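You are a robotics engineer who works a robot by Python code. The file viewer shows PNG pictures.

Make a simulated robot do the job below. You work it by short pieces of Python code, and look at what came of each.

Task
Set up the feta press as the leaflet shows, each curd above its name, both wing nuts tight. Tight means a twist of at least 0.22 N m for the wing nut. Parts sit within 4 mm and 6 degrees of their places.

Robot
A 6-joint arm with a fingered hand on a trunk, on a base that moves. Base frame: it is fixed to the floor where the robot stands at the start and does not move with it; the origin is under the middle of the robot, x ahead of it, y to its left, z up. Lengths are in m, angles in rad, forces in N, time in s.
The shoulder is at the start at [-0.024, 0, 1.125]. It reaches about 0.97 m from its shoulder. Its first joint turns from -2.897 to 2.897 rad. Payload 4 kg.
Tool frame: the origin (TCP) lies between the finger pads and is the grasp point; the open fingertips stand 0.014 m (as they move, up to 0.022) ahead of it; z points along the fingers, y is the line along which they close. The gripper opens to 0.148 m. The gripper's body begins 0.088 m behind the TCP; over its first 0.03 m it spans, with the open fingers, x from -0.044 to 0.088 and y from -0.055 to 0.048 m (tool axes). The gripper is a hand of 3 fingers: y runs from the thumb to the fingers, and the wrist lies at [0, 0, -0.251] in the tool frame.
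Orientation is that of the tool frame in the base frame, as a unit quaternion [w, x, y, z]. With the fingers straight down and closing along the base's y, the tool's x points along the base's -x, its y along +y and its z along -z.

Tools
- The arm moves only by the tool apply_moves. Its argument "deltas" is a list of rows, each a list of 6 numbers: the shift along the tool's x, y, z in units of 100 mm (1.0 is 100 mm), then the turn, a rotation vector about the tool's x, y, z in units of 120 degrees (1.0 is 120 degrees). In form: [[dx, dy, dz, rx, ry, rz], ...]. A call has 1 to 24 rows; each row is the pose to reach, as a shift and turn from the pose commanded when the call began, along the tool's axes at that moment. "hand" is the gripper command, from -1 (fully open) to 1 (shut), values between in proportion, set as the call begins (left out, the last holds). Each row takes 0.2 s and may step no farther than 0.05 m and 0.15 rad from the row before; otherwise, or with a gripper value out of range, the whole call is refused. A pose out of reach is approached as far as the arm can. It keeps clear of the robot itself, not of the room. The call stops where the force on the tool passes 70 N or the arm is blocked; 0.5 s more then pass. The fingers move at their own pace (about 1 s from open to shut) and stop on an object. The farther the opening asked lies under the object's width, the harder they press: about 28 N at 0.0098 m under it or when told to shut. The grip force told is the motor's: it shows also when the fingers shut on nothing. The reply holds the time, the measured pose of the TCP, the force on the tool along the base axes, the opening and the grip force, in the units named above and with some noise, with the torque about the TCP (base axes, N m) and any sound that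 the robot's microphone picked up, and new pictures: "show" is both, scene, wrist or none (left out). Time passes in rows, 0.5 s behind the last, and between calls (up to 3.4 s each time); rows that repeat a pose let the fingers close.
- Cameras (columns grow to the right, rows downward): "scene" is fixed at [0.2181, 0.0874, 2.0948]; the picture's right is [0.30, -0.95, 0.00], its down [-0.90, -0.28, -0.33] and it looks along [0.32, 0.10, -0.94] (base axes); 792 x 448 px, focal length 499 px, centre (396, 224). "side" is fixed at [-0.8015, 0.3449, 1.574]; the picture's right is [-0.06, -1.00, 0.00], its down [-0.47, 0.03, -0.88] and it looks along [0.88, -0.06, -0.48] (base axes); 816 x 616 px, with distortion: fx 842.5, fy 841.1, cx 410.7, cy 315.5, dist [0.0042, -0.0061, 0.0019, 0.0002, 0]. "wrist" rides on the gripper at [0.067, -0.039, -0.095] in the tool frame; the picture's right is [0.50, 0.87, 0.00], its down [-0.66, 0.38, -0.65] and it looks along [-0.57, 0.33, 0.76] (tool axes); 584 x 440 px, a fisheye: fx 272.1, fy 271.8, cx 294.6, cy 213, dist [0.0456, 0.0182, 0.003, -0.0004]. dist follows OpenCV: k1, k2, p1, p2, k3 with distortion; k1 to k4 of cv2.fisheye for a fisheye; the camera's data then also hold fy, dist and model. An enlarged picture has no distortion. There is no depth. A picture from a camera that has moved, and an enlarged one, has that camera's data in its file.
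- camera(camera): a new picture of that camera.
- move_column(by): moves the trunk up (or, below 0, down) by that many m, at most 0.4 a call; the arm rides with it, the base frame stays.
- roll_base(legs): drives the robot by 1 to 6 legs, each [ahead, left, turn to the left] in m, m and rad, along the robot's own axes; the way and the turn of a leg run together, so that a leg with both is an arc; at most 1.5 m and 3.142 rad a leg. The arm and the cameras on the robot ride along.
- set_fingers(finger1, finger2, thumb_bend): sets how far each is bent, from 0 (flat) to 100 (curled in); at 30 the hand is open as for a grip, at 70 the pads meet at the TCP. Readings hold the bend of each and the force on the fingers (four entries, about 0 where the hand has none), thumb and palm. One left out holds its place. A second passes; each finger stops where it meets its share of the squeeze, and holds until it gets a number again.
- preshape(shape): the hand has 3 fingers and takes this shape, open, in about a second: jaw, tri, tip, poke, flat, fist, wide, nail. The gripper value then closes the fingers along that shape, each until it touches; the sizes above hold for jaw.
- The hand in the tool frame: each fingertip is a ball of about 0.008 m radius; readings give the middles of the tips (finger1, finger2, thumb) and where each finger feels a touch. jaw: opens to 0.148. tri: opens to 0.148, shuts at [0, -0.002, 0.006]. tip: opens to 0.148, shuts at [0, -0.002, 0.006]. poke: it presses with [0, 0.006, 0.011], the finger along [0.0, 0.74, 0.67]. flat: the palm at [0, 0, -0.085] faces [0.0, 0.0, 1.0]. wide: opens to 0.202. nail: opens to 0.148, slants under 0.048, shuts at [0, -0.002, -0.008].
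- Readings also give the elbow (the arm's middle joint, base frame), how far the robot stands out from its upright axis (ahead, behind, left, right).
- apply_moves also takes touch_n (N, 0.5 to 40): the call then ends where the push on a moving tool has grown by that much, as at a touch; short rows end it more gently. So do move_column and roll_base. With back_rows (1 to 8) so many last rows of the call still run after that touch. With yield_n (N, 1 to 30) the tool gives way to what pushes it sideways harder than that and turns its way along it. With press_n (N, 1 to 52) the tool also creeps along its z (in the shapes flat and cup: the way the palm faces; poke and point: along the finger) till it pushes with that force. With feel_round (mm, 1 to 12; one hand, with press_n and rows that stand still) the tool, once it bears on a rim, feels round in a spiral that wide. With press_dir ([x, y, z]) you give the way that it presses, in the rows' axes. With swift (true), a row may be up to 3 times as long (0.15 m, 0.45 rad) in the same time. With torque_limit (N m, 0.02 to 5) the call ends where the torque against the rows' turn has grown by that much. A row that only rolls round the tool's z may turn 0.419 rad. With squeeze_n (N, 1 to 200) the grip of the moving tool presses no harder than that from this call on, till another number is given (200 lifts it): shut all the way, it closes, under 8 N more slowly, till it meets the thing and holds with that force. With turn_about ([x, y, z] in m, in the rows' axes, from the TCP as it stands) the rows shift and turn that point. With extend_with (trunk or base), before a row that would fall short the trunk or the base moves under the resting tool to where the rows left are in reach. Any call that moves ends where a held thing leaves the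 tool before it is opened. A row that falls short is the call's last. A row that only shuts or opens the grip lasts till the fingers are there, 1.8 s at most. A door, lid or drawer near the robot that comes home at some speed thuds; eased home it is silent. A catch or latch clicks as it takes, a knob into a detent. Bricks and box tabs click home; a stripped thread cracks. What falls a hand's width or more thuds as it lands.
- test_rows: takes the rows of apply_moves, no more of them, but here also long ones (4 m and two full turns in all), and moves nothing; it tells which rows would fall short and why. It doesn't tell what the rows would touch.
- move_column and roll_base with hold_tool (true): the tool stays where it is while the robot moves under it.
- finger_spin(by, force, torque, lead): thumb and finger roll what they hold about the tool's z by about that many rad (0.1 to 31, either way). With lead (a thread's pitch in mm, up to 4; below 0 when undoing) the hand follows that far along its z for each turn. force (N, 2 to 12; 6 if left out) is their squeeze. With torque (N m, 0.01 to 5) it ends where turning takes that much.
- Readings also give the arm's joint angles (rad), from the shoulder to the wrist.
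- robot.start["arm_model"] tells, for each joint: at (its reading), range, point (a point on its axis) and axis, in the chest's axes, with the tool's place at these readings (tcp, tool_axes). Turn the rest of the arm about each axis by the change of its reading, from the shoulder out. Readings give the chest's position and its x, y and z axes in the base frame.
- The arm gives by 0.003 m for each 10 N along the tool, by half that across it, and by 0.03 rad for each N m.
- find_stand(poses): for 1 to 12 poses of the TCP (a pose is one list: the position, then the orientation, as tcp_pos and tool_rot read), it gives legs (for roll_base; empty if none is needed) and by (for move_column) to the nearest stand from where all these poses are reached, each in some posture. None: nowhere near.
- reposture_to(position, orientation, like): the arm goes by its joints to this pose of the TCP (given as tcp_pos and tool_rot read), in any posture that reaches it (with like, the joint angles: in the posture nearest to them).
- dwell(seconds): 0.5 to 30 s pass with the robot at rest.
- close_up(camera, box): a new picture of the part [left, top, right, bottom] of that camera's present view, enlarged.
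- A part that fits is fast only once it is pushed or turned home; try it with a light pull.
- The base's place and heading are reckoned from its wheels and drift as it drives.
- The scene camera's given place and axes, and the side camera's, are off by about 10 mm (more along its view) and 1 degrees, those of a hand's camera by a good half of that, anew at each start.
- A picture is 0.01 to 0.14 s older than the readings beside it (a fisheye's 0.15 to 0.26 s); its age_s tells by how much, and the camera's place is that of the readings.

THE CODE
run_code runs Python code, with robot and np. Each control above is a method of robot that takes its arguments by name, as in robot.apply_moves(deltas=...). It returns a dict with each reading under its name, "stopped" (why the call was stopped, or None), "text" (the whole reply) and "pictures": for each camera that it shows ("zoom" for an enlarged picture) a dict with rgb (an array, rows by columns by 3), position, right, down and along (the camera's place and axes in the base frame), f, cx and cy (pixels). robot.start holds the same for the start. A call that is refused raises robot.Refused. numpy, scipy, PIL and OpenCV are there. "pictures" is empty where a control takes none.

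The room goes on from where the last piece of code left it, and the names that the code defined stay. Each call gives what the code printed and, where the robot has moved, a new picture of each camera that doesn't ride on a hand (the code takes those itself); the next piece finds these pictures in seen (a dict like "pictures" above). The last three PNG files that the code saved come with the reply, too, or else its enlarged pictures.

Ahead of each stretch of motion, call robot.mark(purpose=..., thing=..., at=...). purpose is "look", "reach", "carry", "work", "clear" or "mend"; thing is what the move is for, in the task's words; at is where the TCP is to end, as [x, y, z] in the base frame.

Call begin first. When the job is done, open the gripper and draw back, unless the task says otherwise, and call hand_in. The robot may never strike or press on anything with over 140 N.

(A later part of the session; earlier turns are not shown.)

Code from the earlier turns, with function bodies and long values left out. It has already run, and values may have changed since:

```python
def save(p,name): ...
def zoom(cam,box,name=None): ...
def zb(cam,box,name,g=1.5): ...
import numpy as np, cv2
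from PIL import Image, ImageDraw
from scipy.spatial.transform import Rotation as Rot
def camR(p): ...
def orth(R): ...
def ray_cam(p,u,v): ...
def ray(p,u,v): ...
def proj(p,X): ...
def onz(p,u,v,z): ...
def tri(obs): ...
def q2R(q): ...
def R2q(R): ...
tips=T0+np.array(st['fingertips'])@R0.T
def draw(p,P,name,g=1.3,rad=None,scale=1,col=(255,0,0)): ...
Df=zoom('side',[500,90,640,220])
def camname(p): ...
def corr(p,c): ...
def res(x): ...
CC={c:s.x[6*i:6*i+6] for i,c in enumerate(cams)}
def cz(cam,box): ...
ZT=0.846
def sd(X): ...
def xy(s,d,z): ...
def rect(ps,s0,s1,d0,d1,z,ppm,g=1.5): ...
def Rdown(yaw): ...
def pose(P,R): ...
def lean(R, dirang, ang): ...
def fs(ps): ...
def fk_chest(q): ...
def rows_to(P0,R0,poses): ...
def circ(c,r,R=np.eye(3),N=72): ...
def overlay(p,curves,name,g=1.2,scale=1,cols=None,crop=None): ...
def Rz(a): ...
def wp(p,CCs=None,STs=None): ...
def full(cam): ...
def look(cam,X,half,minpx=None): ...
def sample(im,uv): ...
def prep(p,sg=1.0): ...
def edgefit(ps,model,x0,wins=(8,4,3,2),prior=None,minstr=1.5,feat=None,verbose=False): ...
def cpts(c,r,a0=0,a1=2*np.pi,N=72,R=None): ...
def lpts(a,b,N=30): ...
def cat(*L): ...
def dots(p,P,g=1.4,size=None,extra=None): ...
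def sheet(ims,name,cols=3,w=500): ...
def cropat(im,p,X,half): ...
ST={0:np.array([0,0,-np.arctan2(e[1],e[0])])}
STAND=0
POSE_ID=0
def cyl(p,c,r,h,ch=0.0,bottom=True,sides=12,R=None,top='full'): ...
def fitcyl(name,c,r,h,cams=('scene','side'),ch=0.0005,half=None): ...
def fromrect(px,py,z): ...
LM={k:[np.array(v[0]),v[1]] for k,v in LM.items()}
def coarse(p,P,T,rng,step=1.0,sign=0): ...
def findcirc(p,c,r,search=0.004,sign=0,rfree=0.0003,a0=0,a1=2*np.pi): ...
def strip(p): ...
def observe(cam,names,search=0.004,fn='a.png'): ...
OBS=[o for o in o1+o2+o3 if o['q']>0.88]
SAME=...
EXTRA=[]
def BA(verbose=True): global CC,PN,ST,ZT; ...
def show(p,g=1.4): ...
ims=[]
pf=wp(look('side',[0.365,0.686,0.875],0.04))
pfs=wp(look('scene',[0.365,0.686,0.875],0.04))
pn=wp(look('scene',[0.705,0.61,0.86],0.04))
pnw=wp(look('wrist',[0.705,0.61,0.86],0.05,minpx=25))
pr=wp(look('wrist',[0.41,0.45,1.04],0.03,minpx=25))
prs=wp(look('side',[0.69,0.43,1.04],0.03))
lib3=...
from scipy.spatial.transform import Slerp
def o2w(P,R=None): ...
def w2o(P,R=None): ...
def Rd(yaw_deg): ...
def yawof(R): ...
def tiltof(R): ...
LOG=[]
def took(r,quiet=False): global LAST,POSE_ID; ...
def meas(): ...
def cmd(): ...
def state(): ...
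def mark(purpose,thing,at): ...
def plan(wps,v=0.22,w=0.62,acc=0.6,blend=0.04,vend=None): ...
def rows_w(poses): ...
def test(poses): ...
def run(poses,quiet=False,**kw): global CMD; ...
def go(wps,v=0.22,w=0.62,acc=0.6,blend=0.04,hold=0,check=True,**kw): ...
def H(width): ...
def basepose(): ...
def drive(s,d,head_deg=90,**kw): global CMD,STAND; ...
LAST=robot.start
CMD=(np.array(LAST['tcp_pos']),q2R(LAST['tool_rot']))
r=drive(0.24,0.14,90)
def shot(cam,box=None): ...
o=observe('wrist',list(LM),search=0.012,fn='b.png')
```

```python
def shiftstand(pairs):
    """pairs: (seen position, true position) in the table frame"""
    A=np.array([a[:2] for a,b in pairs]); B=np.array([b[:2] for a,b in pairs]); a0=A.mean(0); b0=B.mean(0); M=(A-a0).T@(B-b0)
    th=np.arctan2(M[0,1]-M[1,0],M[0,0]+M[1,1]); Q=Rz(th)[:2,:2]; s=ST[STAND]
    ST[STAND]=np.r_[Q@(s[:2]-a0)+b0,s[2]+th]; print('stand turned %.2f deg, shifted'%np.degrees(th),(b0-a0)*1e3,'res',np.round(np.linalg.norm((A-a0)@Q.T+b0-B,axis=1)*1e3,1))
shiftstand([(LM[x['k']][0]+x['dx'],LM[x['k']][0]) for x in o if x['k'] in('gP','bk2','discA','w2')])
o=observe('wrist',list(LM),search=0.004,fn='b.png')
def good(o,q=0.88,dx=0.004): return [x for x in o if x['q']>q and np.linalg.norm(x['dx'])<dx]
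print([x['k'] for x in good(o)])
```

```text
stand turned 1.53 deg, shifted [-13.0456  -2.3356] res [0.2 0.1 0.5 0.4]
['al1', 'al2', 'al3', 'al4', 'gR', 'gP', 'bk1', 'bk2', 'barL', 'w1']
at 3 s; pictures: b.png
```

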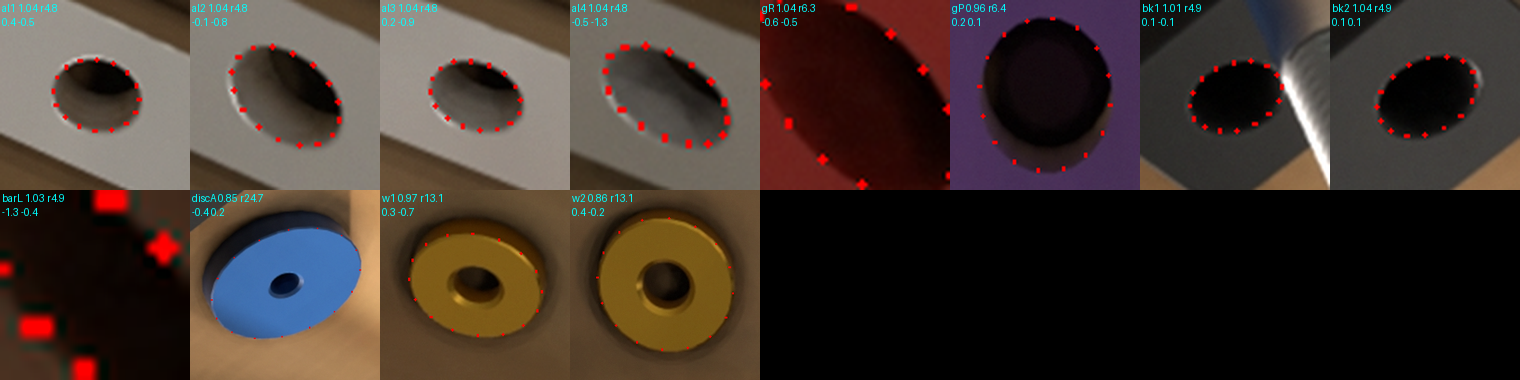

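```python
OBS+=good(o,0.84); BA()
def rrect(c,ang,a,b,rc=0.008,N=40):
    R=Rz(ang); c=np.array(c,float); f=lambda x,y:c+R@[x,y,0]
    return [lpts(f(-a+rc,-b),f(a-rc,-b),N),lpts(f(a,-b+rc),f(a,b-rc),N//2),lpts(f(a-rc,b),f(-a+rc,b),N),lpts(f(-a,b-rc),f(-a,-b+rc),N//2)]
def boxmodel(p,c,ang,a,b,h,rc=0.008,tops=True):
    top=rrect(c,ang,a,b,rc); bot=rrect(np.array(c)-[0,0,h],ang,a,b,rc); v=Rz(-ang)@(p['position']-np.array(c))
    if '_vis' not in p: p['_vis']=[v[1]<-b,v[0]>a,v[1]>b,v[0]<-a]
    vis=p['_vis']
    return cat(*[top[i] for i in range(4) if tops or not vis[i]],*[bot[i] for i in range(4) if vis[i]])
c0=[-0.166,0.428,ZT+0.02]
ps=[wp(look('scene',c0,0.10)),wp(look('side',c0,0.10)),wp(look('wrist',c0,0.13))]
m=lambda x,p: boxmodel(p,x[:3],x[3],x[4],x[5],x[2]-ZT,tops=False)
xt,inf=edgefit(ps,m,c0+[np.radians(-2.2),0.118,0.045],wins=(10,6,4,2),prior=[.01,.01,.005,.05,.005,.005]); print(xt,np.degrees(xt[3]),inf['inl'])
sheet([dots(p,boxmodel(p,xt[:3],xt[3],xt[4],xt[5],xt[2]-ZT)[0],1.2) for p in ps],'a.png',2,780)
pc=np.mean([LM[k][0] for k in ('pFL','pFR','pBR','pBL')],0); v=LM['pFR'][0]+LM['pBR'][0]-LM['pFL'][0]-LM['pBL'][0]; pa=np.arctan2(v[1],v[0])
print(pc,np.degrees(pa)); 
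for k in ('pFL','pFR','pBR','pBL','pL','pR'): print(k,Rz(-pa)@(LM[k][0]-pc))
```

```text
scene [ -1.4247  -3.8247   6.0682 -11.3015  11.2182  -0.1612] +- [4.1 4.3 7.8 3.1 3.2 3.8]
side [  2.9034   1.7576 -17.1098   2.1301  -2.4449  -4.0853] +- [5.  3.2 9.8 1.  3.4 2.4]
wrist [ 0.2314  0.7142  6.0277  5.1705 -3.0564  2.1951] +- [2.6 2.6 4.  1.2 2.7 3. ]
stand 1 [-0.0011 -0.003   0.0268]
ZT 0.8506 +- 0.0034; median err 0.04 mm []
[-0.1649  0.4278  0.8704 -0.0365  0.1177  0.0413] -2.0900318695074094 0.7861111111111111
[0.5506 0.4377 0.8906] -4.19810606621872
pFL [-0.0813 -0.0496 -0.    ]
pFR [ 0.0814 -0.0498  0.    ]
pBR [0.0813 0.0498 0.    ]
pBL [-0.0815  0.0496  0.    ]
pL [-0.1231  0.      0.    ]
pR [0.1232 0.0002 0.    ]
at 3 s; pictures: a.png
```

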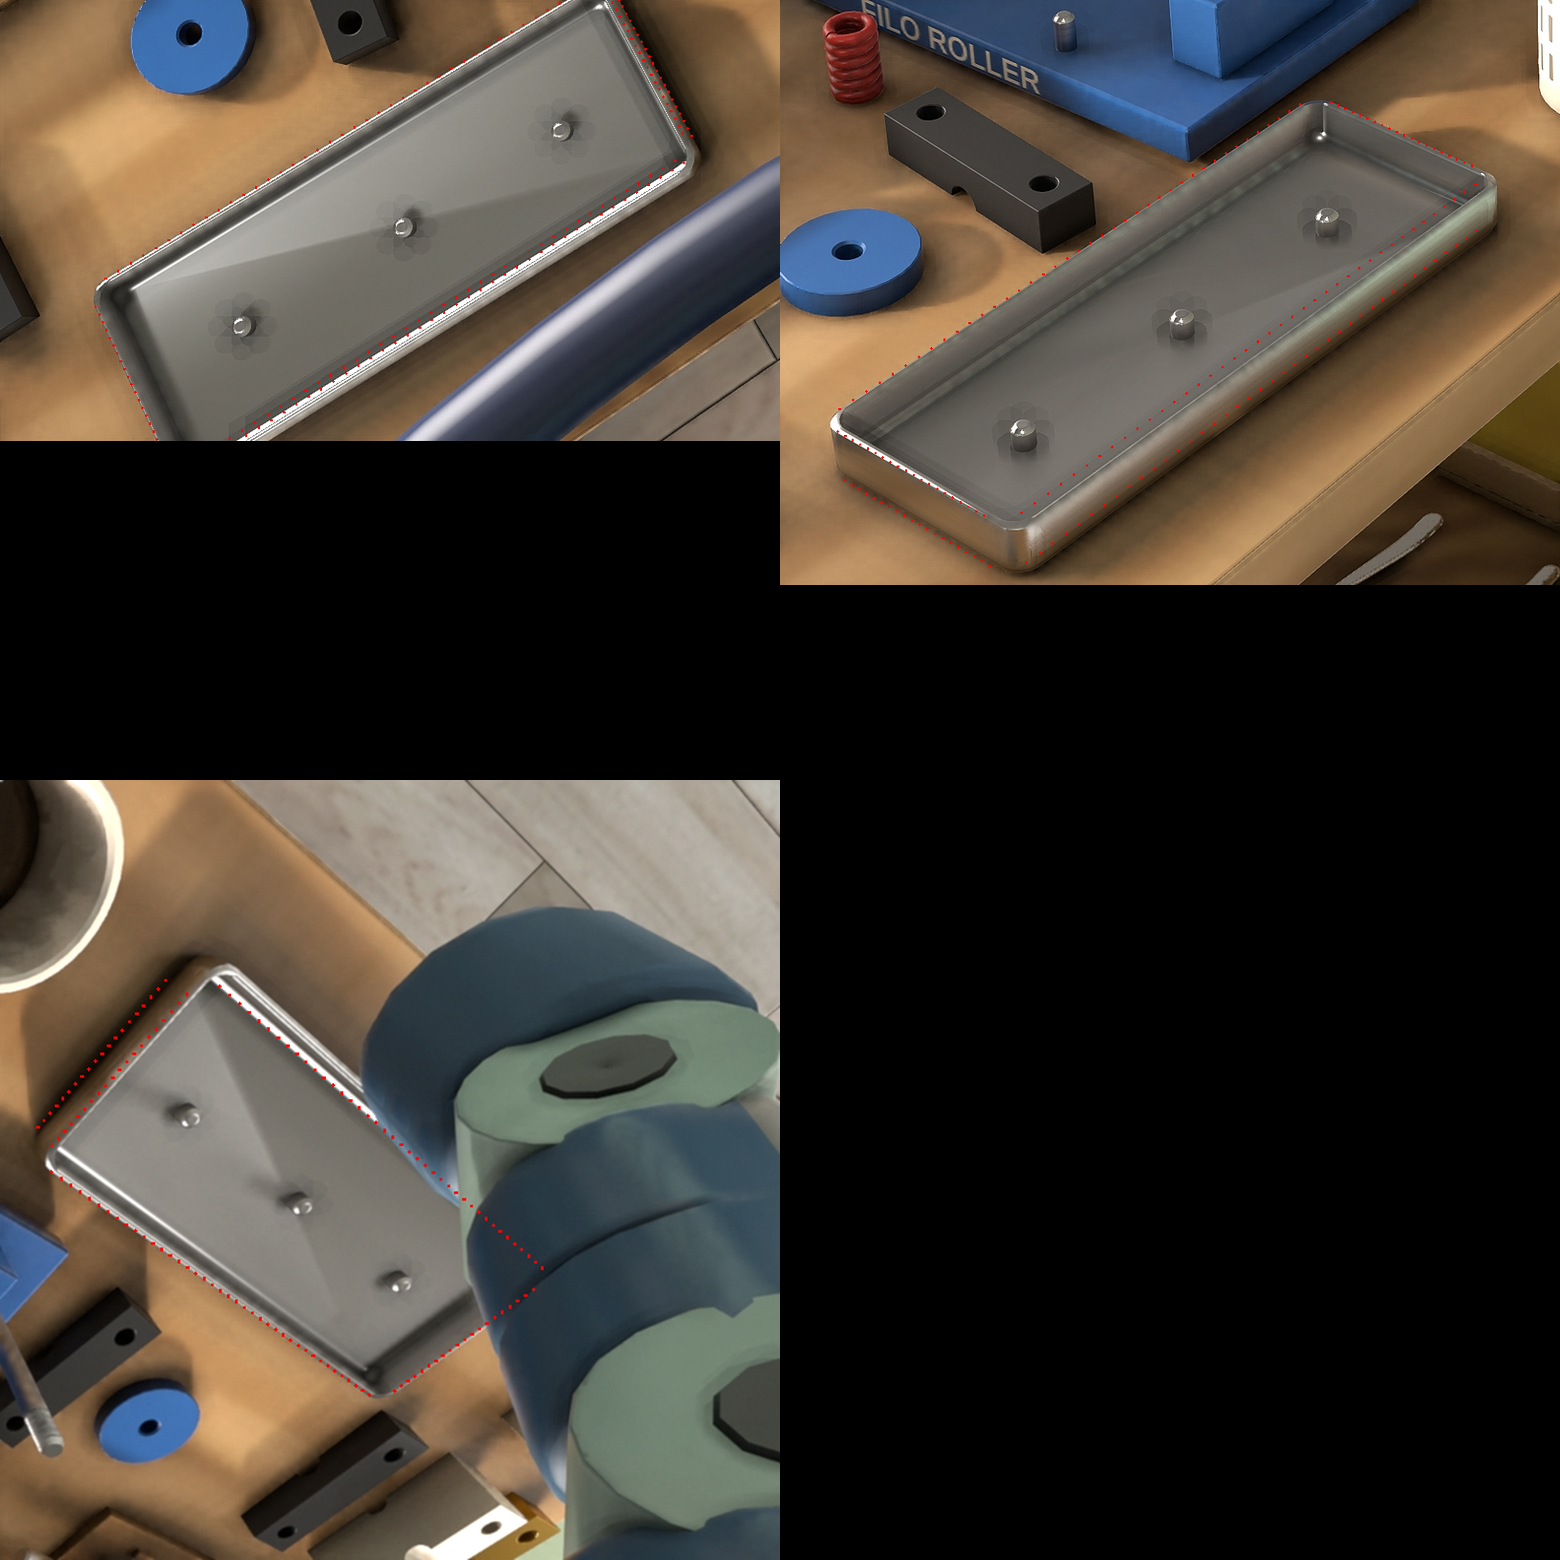

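```python
R_=Rz(np.radians(-2.2))
for i,k in enumerate(('pT1','pT2','pT3')): LM[k]=[np.array([-0.165,0.425,ZT+0.011])+R_@[(i-1)*0.0737,0,0],0.0036]
SAME.append(['pT1','pT2','pT3'])
o=observe('scene',['pT1','pT2','pT3'],fn='b.png')+observe('wrist',['pT1','pT2','pT3'],fn='c.png')
def tipsw():
    P,R=meas(); return P+np.array(LAST['fingertips'])@R.T
P,R=meas()
pz=wp(look('side',P+[0,0,0.11],0.16))
wr=P-0.251*R[:,2]
def ballc(p,c,r):
    v=c-p['position']; v/=np.linalg.norm(v); a=np.cross(v,[0,0,1]); a/=np.linalg.norm(a); return circ(c,r,np.array([a,np.cross(v,a),v]).T)
def jointsw():
    Cp=np.array(LAST['chest position']); Ca=orth(np.array(LAST['chest axes']).T); return np.array([o2w(Cp+Ca@x) for x in fk_chest(LAST['joint angles'])[2]])
J=jointsw(); ax=np.cross(J[5]-J[1],[0,0,1]); ax/=np.linalg.norm(ax)
overlay(pz,[ballc(pz,t,0.008) for t in tipsw()]+[np.array([P,wr]),np.array([wr-0.04*ax,wr+0.04*ax]),wr[None],circ(P-0.085*R[:,2],0.048),circ(P-0.15*R[:,2],0.035)],'a.png',scale=1.8)
```

```text
at 3 s; pictures: b.png, c.png, a.png
```

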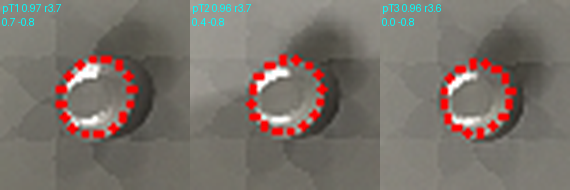

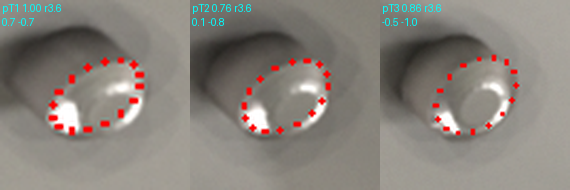

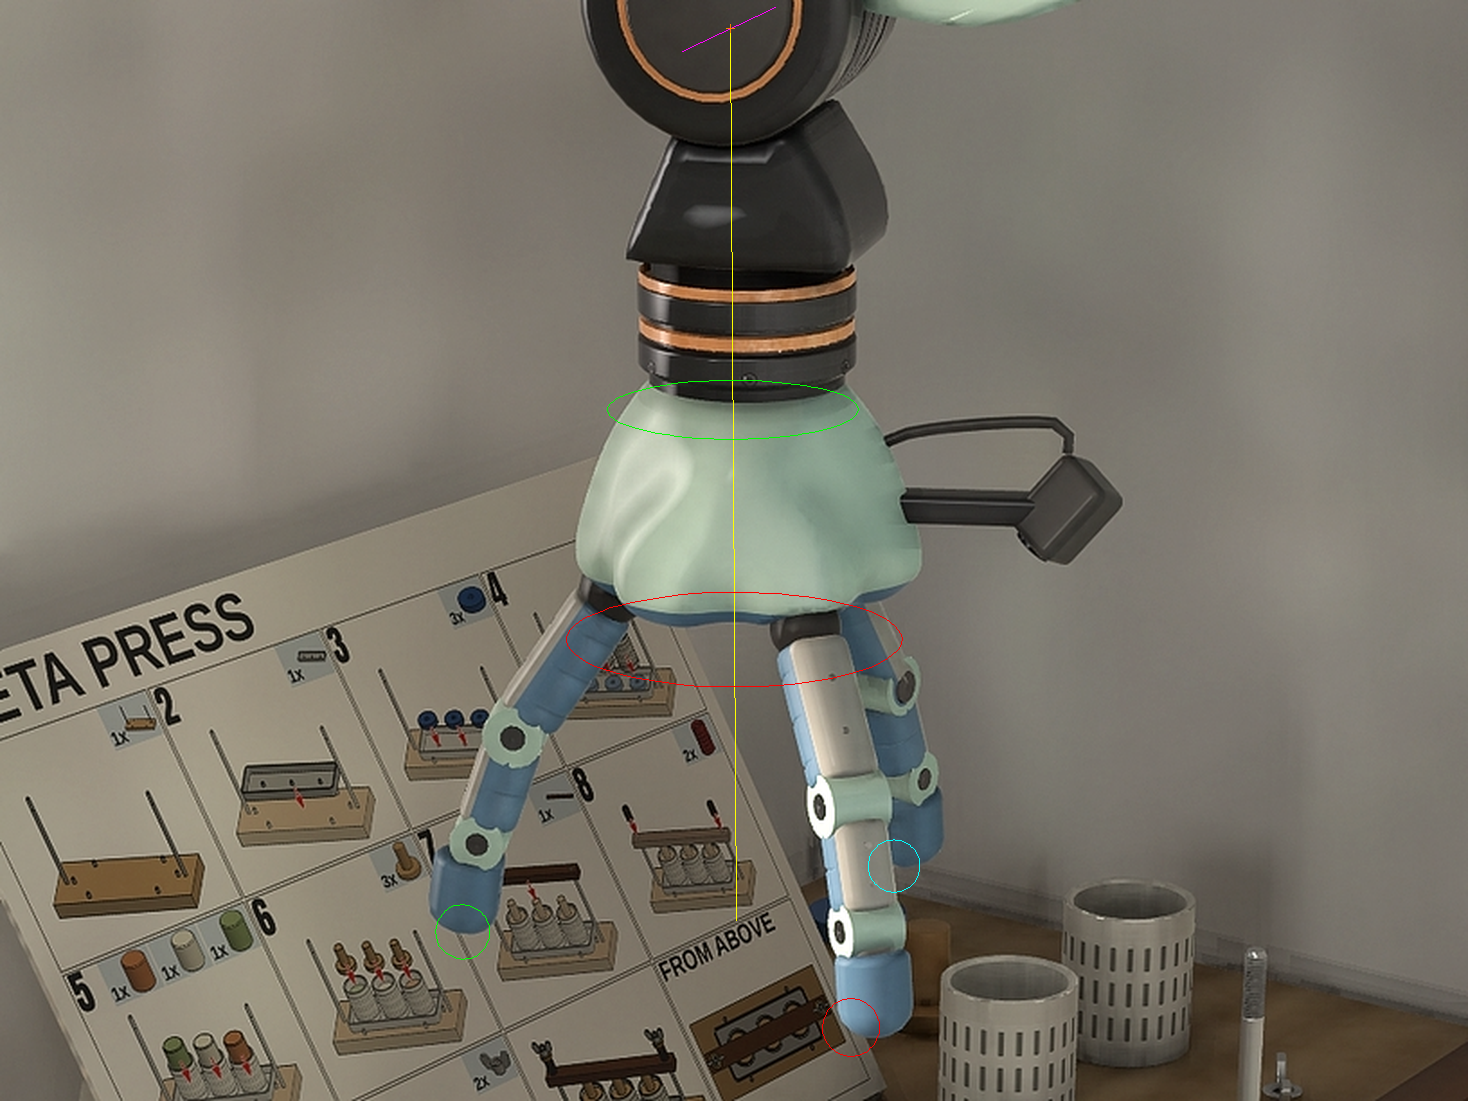

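```python
OBS+=good(o,0.84)
raw=look('side',P+[0,0,0.2],0.08); pz=wp(raw)
RA=np.array([np.cross(ax,[0,0,1]),[0,0,1],ax]).T; sgn=np.sign((pz['position']-wr)@ax); rt=np.array(pz['right'])
m1=lambda x,p: cpts(wr+sgn*0.03*ax+x[0]*rt+[0,0,x[1]],x[2],R=RA,N=120)
x1,inf=edgefit([pz],m1,[0.004,0.0095,0.0255],wins=(6,3,2),feat=[1,0,-1]); print(x1,inf['inl'])
def m2(x,p):
    c=P-0.175*R[:,2]+x[0]*rt; v=c-p['position']; l=np.cross(v,[0,0,1]); l/=np.linalg.norm(l)
    return cat(lpts(c+x[1]*l+[0,0,0.012],c+x[1]*l-[0,0,0.004]),lpts(c-x[1]*l+[0,0,0.012],c-x[1]*l-[0,0,0.004]))
x2,inf=edgefit([pz],m2,[0.004,0.03],wins=(8,4,2)); print(x2,inf['inl'])
dots(pz,np.r_[m1(x1,pz)[0],m2(x2,pz)[0]]).save('a.png')
HO=[dict(p=strip(raw),X=w2o(wr+sgn*0.03*ax),stand=STAND,uv=proj(pz,wr+sgn*0.03*ax+x1[0]*rt+[0,0,x1[1]]),sg=np.array([0.003,0.001])),
    dict(p=strip(raw),X=w2o(P-0.175*R[:,2]),stand=STAND,uv=proj(pz,P-0.175*R[:,2]+x2[0]*rt),sg=np.array([0.0005,1.]))]
def hand_res(C,S):
    r=[]
    for h in HO:
        q=wp(h['p'],C,S); s=S[h['stand']]; X=Rz(s[2])@h['X']+[s[0],s[1],0]
        r+=list((proj(q,X)-h['uv'])/q['f']*np.linalg.norm(X-q['position'])/h['sg'])
    return np.array(r)
EXTRA[:]=[hand_res]; BA(); print(hand_res(CC,ST))
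P,R=meas(); pz=wp(look('side',P+[0,0,0.11],0.16))
overlay(pz,[ballc(pz,t,0.008) for t in tipsw()]+[np.array([P,P-0.251*R[:,2]])],'b.png',scale=1.5)
Dfw=wp(dict(Df,cam='side',stand=0)); overlay(Dfw,[ballc(Dfw,Rz(ST[0][2])@tips[2],0.008)],'c.png')
```

```text
[0.0038 0.0112 0.0256] 0.6083333333333333
[0.0042 0.03  ] 0.7
scene [ -3.0263  -2.646   25.6086 -11.6473  11.3299  -0.5102] +- [4.  3.9 4.  2.9 3.1 3.8]
side [ 2.1689  4.8003  5.004   2.3826 -2.5227 -4.0544] +- [4.7 2.4 6.  1.  3.4 2.3]
wrist [ 0.8001 -1.014  15.3713  5.0748 -2.7039  2.0811] +- [2.6 1.2 1.3 1.2 2.7 3. ]
stand 1 [ 0.0032 -0.0044  0.0269]
ZT 0.8474 +- 0.0028; median err 0.04 mm []
[ 0.0664  0.5649 -0.1093 -0.0102]
at 3 s; pictures: a.png, b.png, c.png
```

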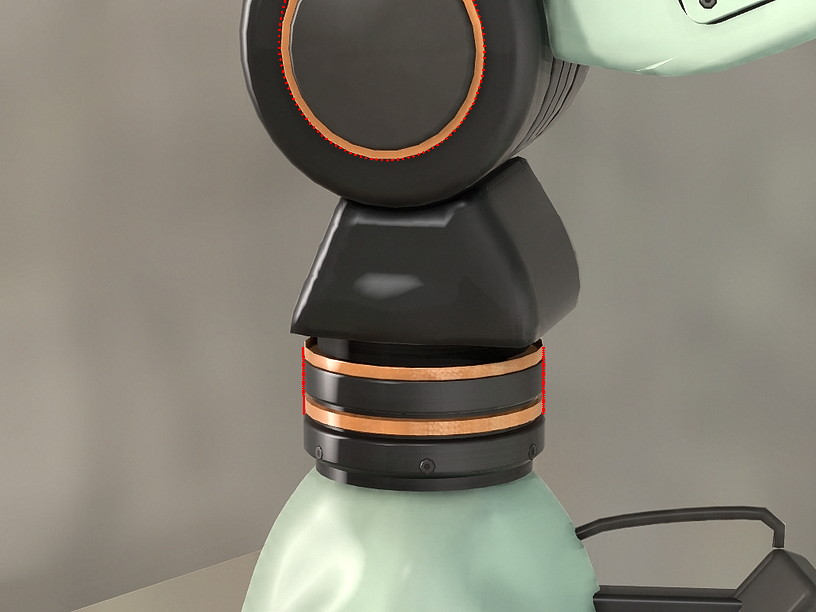

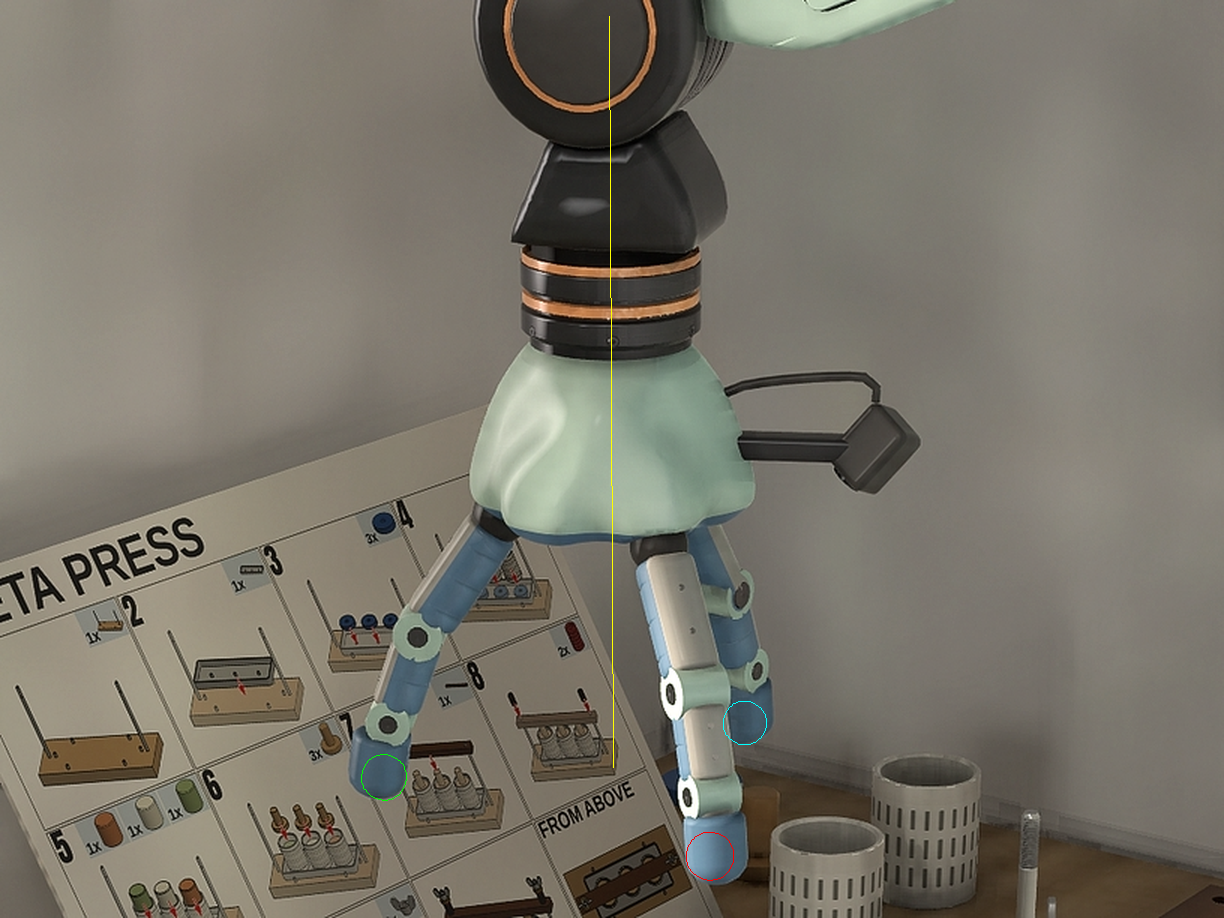

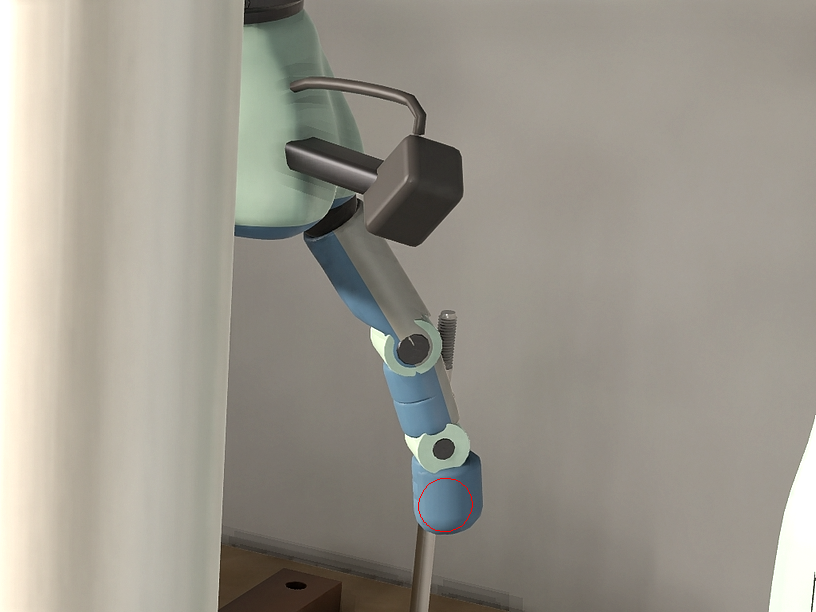

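```python
def traypose():
    c=np.mean([LM[k][0] for k in('pT1','pT2','pT3')],0); v=LM['pT3'][0]-LM['pT1'][0]; return c,np.degrees(np.arctan2(v[1],v[0])),np.linalg.norm(v)/2
c,a,pit=traypose(); print(c,a,pit)
Rg=Rd(a+90); Pg=np.r_[c[:2],ZT+0.023]+0.0195*Rg[:,1]
mark('reach','tray',Pg)
go([(Pg+[0.01,0,0.20],Rg),(Pg+[0,0,0.07],Rg)],blend=0.05)
print(cmd()[0],LAST['trunk travel left (down, up)'],LAST['robot x, y, heading'])
o=observe('wrist',list(LM),search=0.005,fn='b.png')
show(full('wrist'),1.2).resize((1168,880),Image.LANCZOS).save('a.png')
```

```text
[-0.1594  0.4262  0.8584] -2.2694313565412343 0.07227618118342613
t7 tcp [-0.157   0.4445  0.9415] yaw 88.1 tilt [-0.1 -0. ] F [-0.5 -0.5 -0.6] M [ 0.03 -0.   -0.01] w 0.1475 grip 0.0 q [-0.9   0.53  1.75 -0.14  0.78  1.02]  
[-0.1586  0.4456  0.9404] [-0.275, 0.042] [0.2718, -0.0462, 0.864]
at 7 s; pictures: scene, side, b.png, a.png
```

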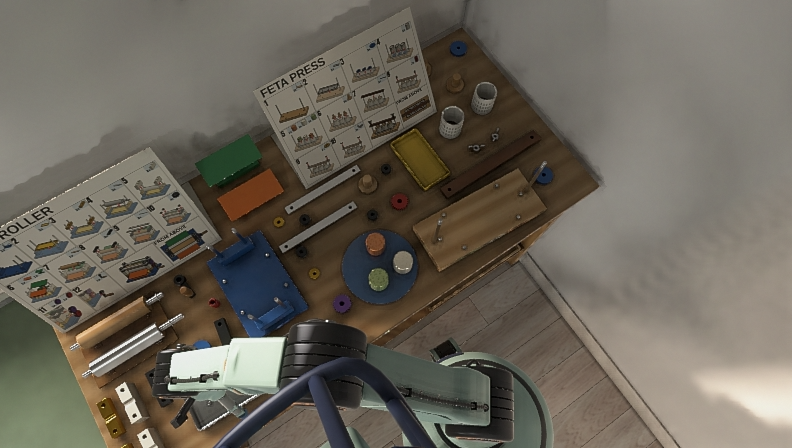

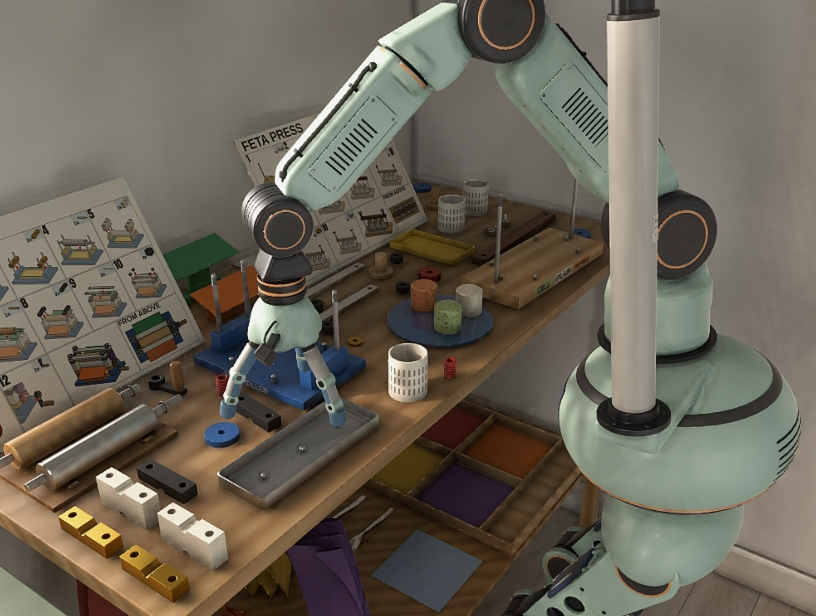

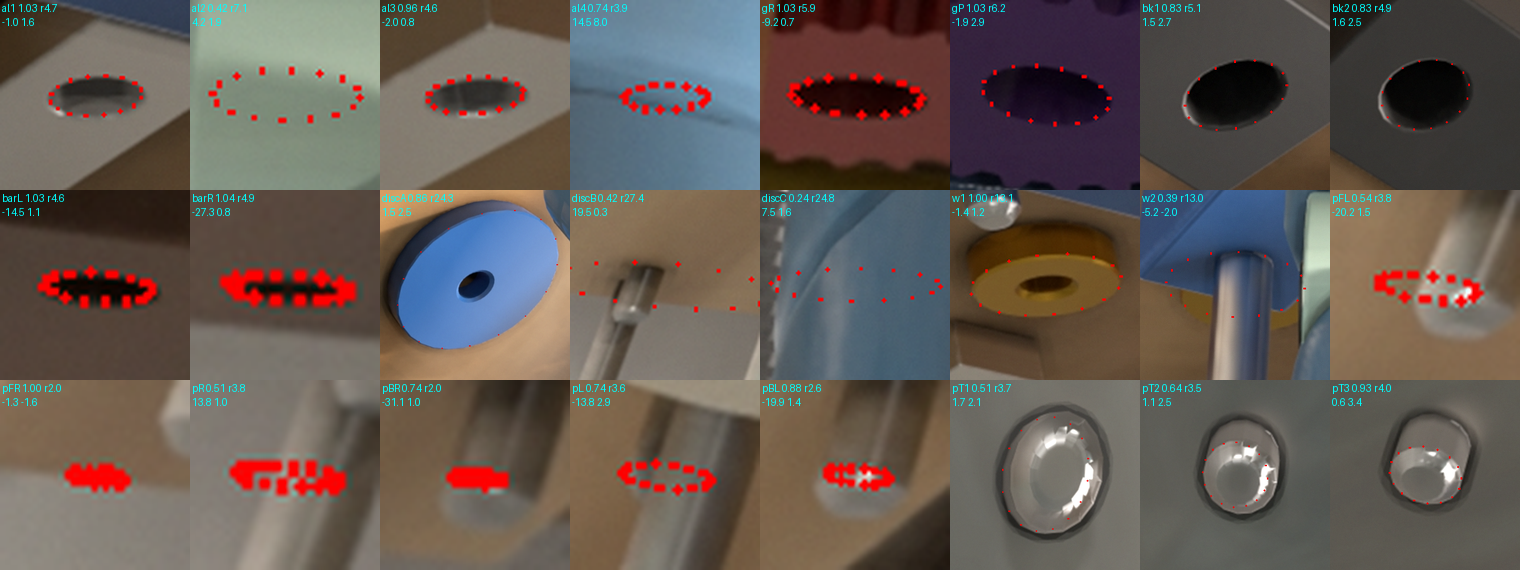

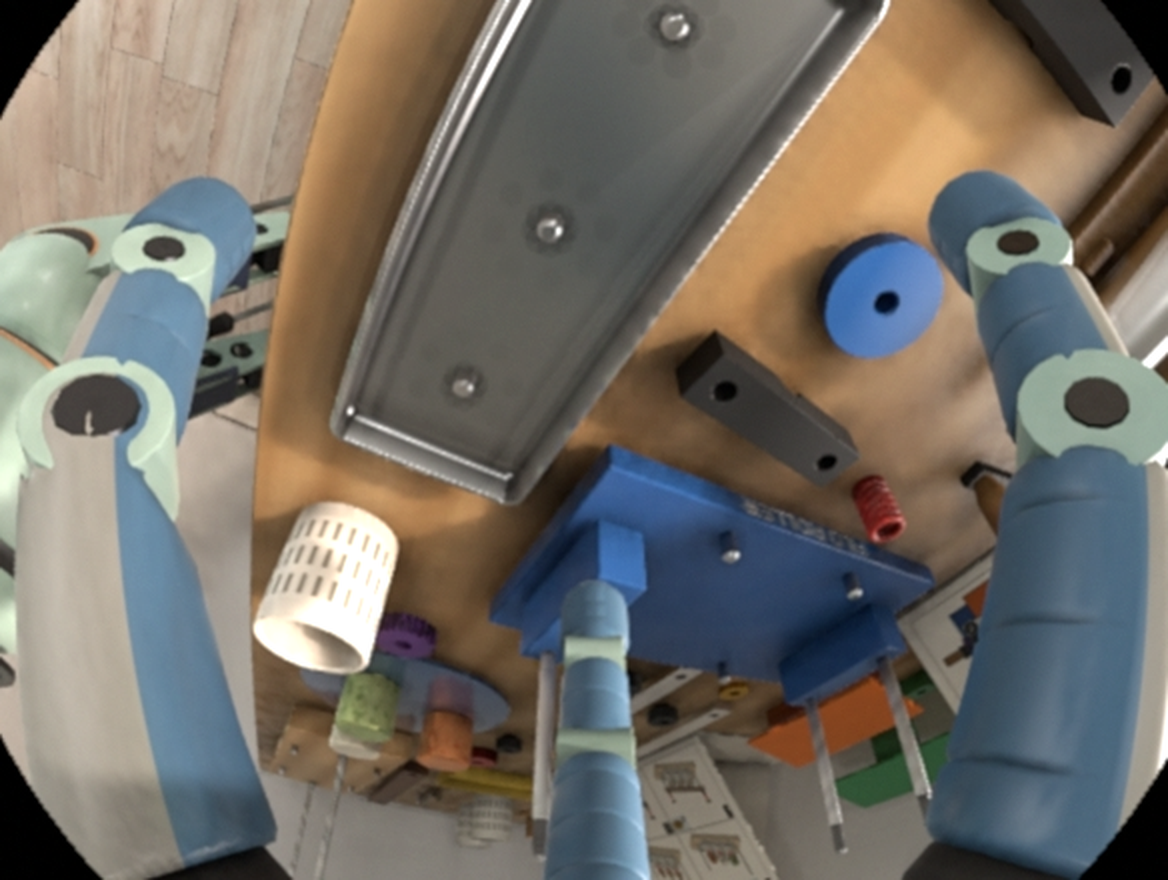

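```python
OBS+=[x for x in o if x['k'] in('al1','al3','gR','gP','bk1','bk2','barL','barR','discA','w1','pT1','pT2','pT3')]
def handobs(fn='a.png',ring=True):
    P,R=meas(); wr=P-0.251*R[:,2]; J=jointsw()
    q=LAST['joint angles']; Ca=orth(np.array(LAST['chest axes']).T)
    ax=np.cross(J[5]-J[4],R[:,2]); ax/=np.linalg.norm(ax)
    raw=look('side',P-0.21*R[:,2],0.08); pz=wp(raw); rt=np.array(pz['right'])
    RA=np.array([np.cross(ax,[0,0,1]),[0,0,1],ax]).T; sgn=np.sign((pz['position']-wr)@ax)
    m1=lambda x,p: cpts(wr+sgn*0.03*ax+x[0]*rt+[0,0,x[1]],0.0256,R=RA,N=120)
    x1,i1=edgefit([pz],m1,[0,0],wins=(12,6,3,2),feat=[1,0,-1])
    def m2(x,p):
        c=P-0.175*R[:,2]+x[0]*rt; v=c-p['position']; l=np.cross(v,[0,0,1]); l/=np.linalg.norm(l)
        return cat(lpts(c+0.03*l+[0,0,0.012],c+0.03*l-[0,0,0.004]),lpts(c-0.03*l+[0,0,0.012],c-0.03*l-[0,0,0.004]))
    x2,i2=edgefit([pz],m2,[0.],wins=(10,6,3,2)); print('ring',x1*1e3,i1['inl'],'flange',x2*1e3,i2['inl'])
    dots(pz,np.r_[m1(x1,pz)[0],m2(x2,pz)[0]]).save(fn)
    return [dict(p=strip(raw),X=w2o(wr+sgn*0.03*ax),stand=STAND,uv=proj(pz,wr+sgn*0.03*ax+x1[0]*rt+[0,0,x1[1]]),sg=np.array([0.003,0.001])),
      dict(p=strip(raw),X=w2o(P-0.175*R[:,2]),stand=STAND,uv=proj(pz,P-0.175*R[:,2]+x2[0]*rt),sg=np.array([0.0005,1.]))]
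BA(); h=handobs()
```

```text
scene [-2.7255  0.2546 24.316  -9.268  12.4927 -1.3659] +- [3.  2.9 2.1 2.4 2.6 3.5]
side [ 4.6869  5.807   5.2226  2.9868 -3.1615 -4.2208] +- [4.7 1.5 2.7 0.9 3.3 1.9]
wrist [-0.9666 -2.3991 15.1162  2.5498 -3.3624  1.179 ] +- [1.  1.1 1.  0.8 2.5 2.8]
stand 1 [ 0.0022 -0.0065  0.0264]
ZT 0.8468 +- 0.0016; median err 0.09 mm []
ring [ 1.295  -2.7482] 0.25833333333333336 flange [2.3715] 0.26666666666666666
at 7 s; pictures: a.png
```

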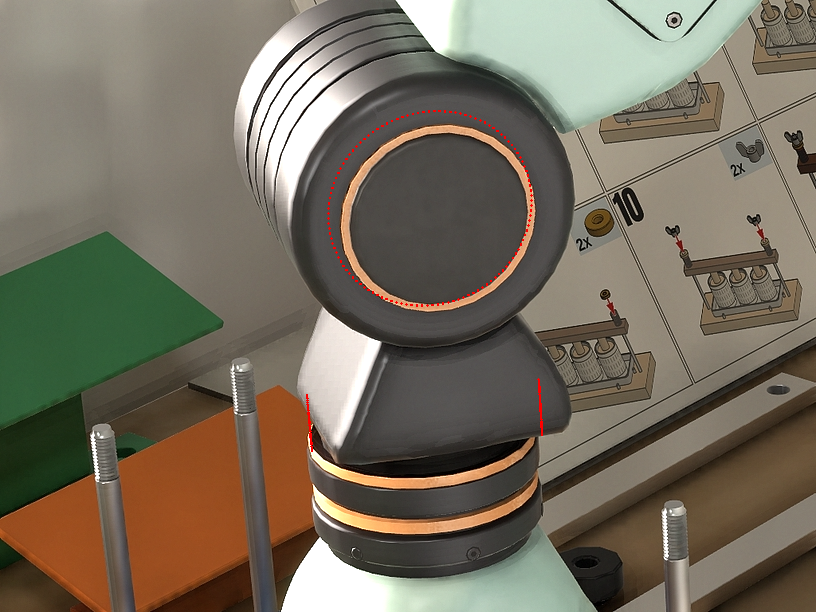

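```python
P,R=meas(); wr=P-0.251*R[:,2]; J=jointsw(); ax=np.cross(J[5]-J[4],R[:,2]); ax/=np.linalg.norm(ax)
raw=look('side',P-0.21*R[:,2],0.08); pz=wp(raw); rt=np.array(pz['right']); RA=np.array([np.cross(ax,[0,0,1]),[0,0,1],ax]).T; sgn=np.sign((pz['position']-wr)@ax)
c0=onz(pz,439,218,wr[2]); 
m1=lambda x,p: cpts(wr+sgn*x[0]*ax+[0,0,x[1]]+x[3]*RA[:,0],x[2],R=RA,N=120)
x1,i1=edgefit([pz],m1,[0.04,0.0,0.024,0.002],wins=(12,6,3,2),feat=[1,0,-1],prior=[.01,.01,.01,.001]); print(x1,i1['inl'])
def m2(x,p):
    c=P-0.16*R[:,2]+x[0]*rt; v=c-p['position']; l=np.cross(v,[0,0,1]); l/=np.linalg.norm(l)
    return cat(lpts(c+0.03*l+[0,0,0.012],c+0.03*l-[0,0,0.004]),lpts(c-0.03*l+[0,0,0.012],c-0.03*l-[0,0,0.004]))
x2,i2=edgefit([pz],m2,[0.002],wins=(10,6,3,2)); print(x2,i2['inl'])
overlay(pz,[m1(x1,pz)[0],m2(x2,pz)[0]],'a.png')
pz2=wp(look('side',P,0.1))
overlay(pz2,[ballc(pz2,t,0.008) for t in tipsw()],'b.png',scale=1.3)
c,a,pit=traypose(); print(c,a,pit)
pw=wp(look('wrist',c,0.12))
dots(pw,cat(*rrect(np.r_[c[:2],ZT+0.0195],np.radians(a),0.1172,0.0443))[0]).resize((1000,1000),Image.LANCZOS).save('c.png')
```

```text
[0.0518 0.0035 0.0242 0.0018] 1.025
[0.001] 0.7333333333333333
[-0.1583  0.4248  0.8572] -2.045996088658108 0.07225003556917883
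at 7 s; pictures: a.png, b.png, c.png
```

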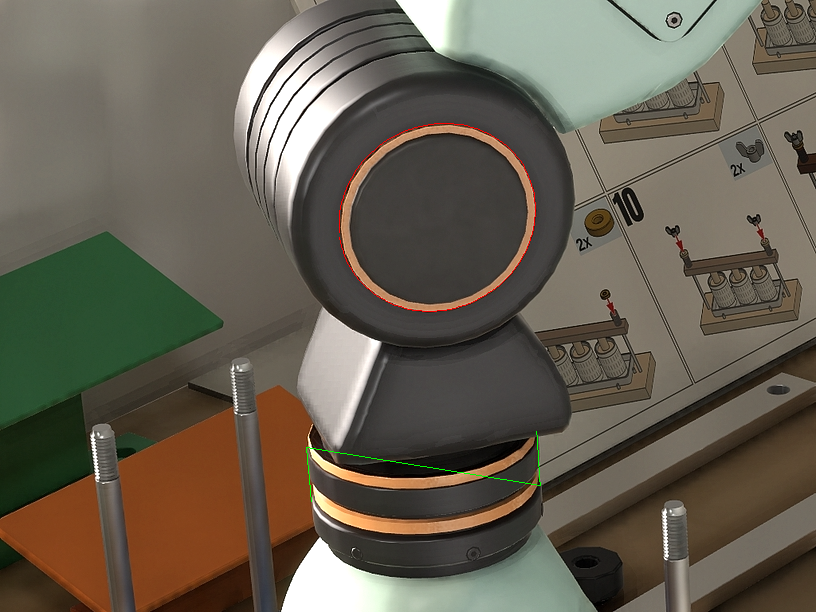

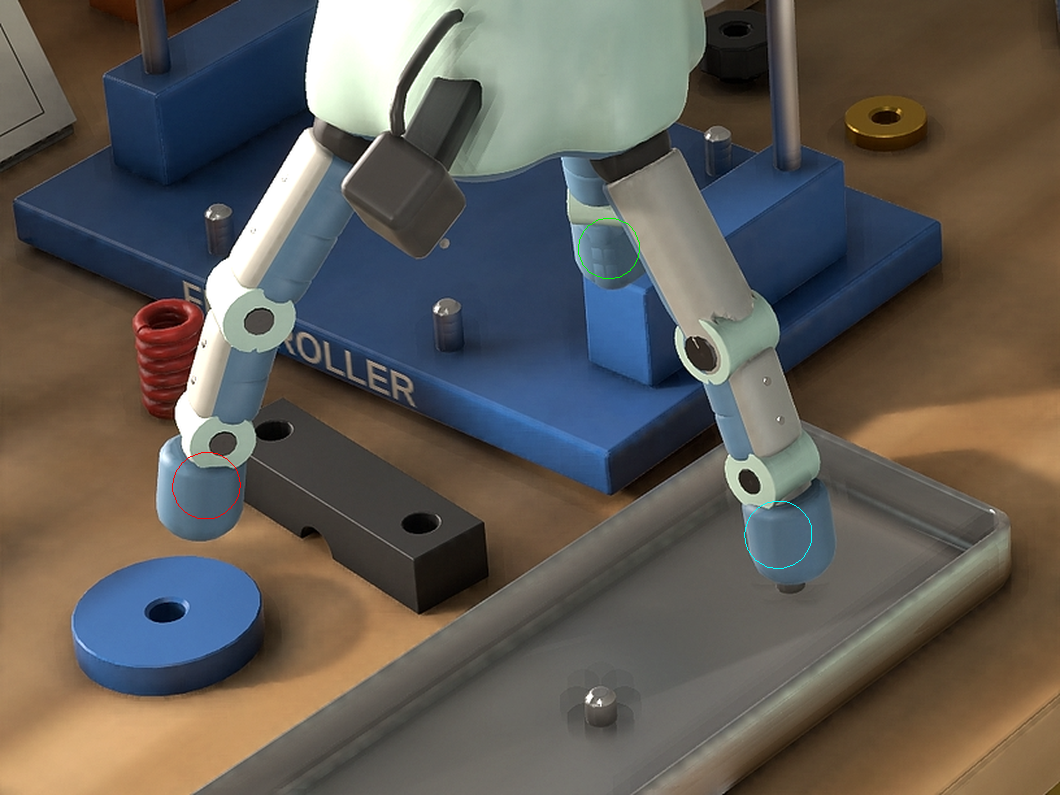

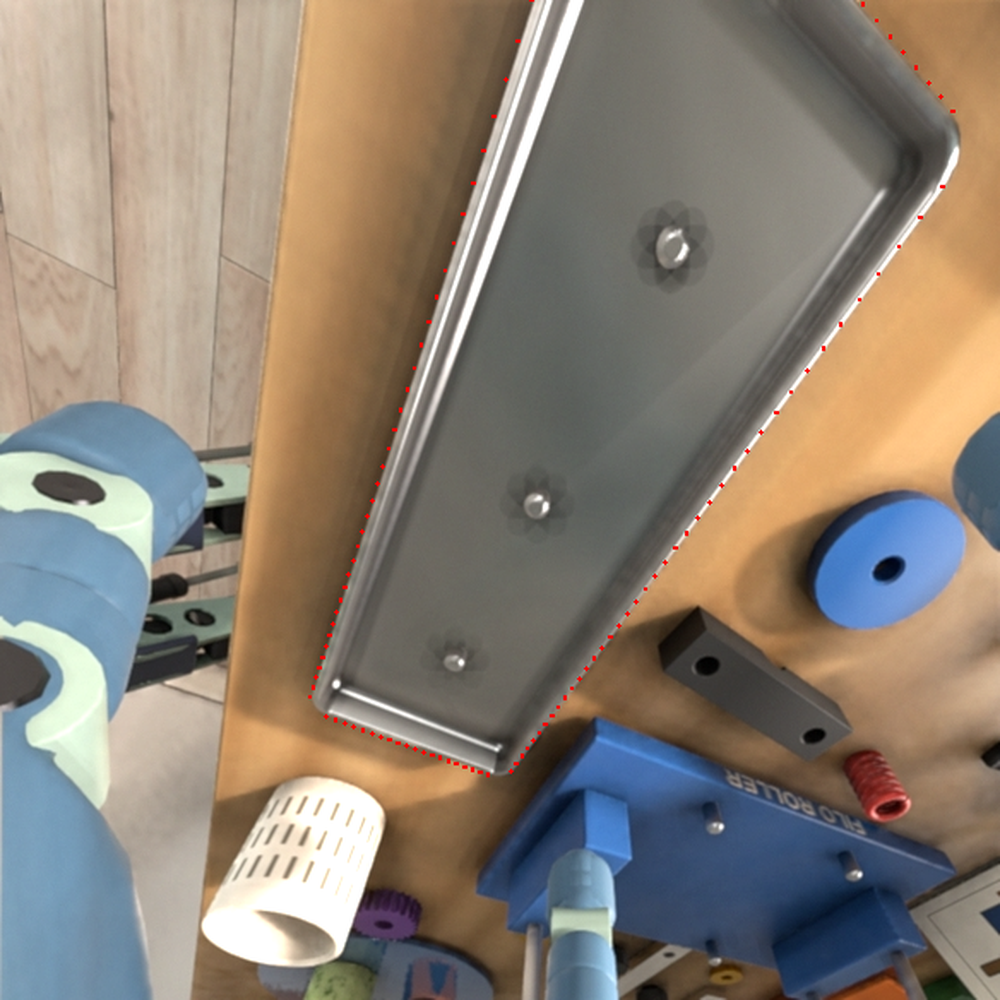

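```python
HO[0]['sg']=np.array([0.003,0.002])
def to(P,R):
    """target for the command so that the measured pose lands on P,R"""
    Pm,Rm=meas(); Pc,Rc=cmd(); return (np.array(P)+Pc-Pm, R@Rm.T@Rc)
def still(n=1): return [cmd()]*n
Rg=Rd(a+90); Pg=np.r_[c[:2],ZT+0.0235]+0.019*Rg[:,1]
go([to(Pg,Rg)],v=0.12)
mark('reach','tray',Pg)
r=run(still(1),hand=1,squeeze_n=20); print(r['text'])
show(full('wrist'),1.2).resize((1168,880),Image.LANCZOS).save('a.png')
pz2=wp(look('side',Pg,0.1)); overlay(pz2,[ballc(pz2,t,0.008) for t in tipsw()],'b.png',scale=1.3)
```

```text
t8 tcp [-0.1599  0.444   0.8765] yaw 87.9 tilt [1.3 0.9] F [-3.4 -2.8 13. ] M [ 0.59 -1.02 -0.01] w 0.1476 grip 0.3 q [-0.89  0.66  1.74 -0.21  0.67  1.08]  
t11 tcp [-0.1585  0.446   0.8726] yaw 88.0 tilt [0.7 0.5] F [1.3 0.7 6.9] M [-0.16 -0.03  0.19] w 0.0963 grip 20.3 q [-0.89  0.66  1.75 -0.19  0.66  1.06]  
t: 11.3
tcp_pos: [0.1684, 0.4496, 0.8726]
tool_rot: [0.007, 0.359, 0.933, 0.002]
wrist_force: [1.5, -0.3, 6.9]
mean force: [-0.5, 0.04, 11.25]
moment: [-0.14, 0.08, 0.19]
width: 0.0963
finger_force: 20.3
shape: jaw
bend: [53.0, 48.0, 38.0]
finger forces: [14.0, 8.1, 0.0, 0.0, 20.8, 0.0]
fingertips: [[0.0303, 0.0296, 0.0042], [-0.0381, 0.0304, 0.0075], [-0.0001, -0.0693, 0.0058]]
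touch: [[0.0294, 0.0245, 0.0038], [-0.0394, 0.0252, 0.008], [-0.0005, -0.064, 0.0041]]
joint angles: [-0.887, 0.658, 0.0, 1.749, -0.192, 0.663, 1.061]
elbow: [0.2306, 0.2206, 1.3738]
joints allow a turn about the tool's z of: [1.92, -4.014]
trunk travel left (down, up): [-0.275, 0.042]
robot x, y, heading: [0.2718, -0.0462, 0.864]
stands out: [0.363, 0.278, 0.496, 0.26]
chest position: [0.2366, -0.0852, 1.1296]
chest axes: [[0.6431, 0.7542, -0.1324], [-0.7609, 0.6488, 0.0], [0.0859, 0.1008, 0.9912]]
at 11 s; pictures: scene, side, a.png, b.png
```

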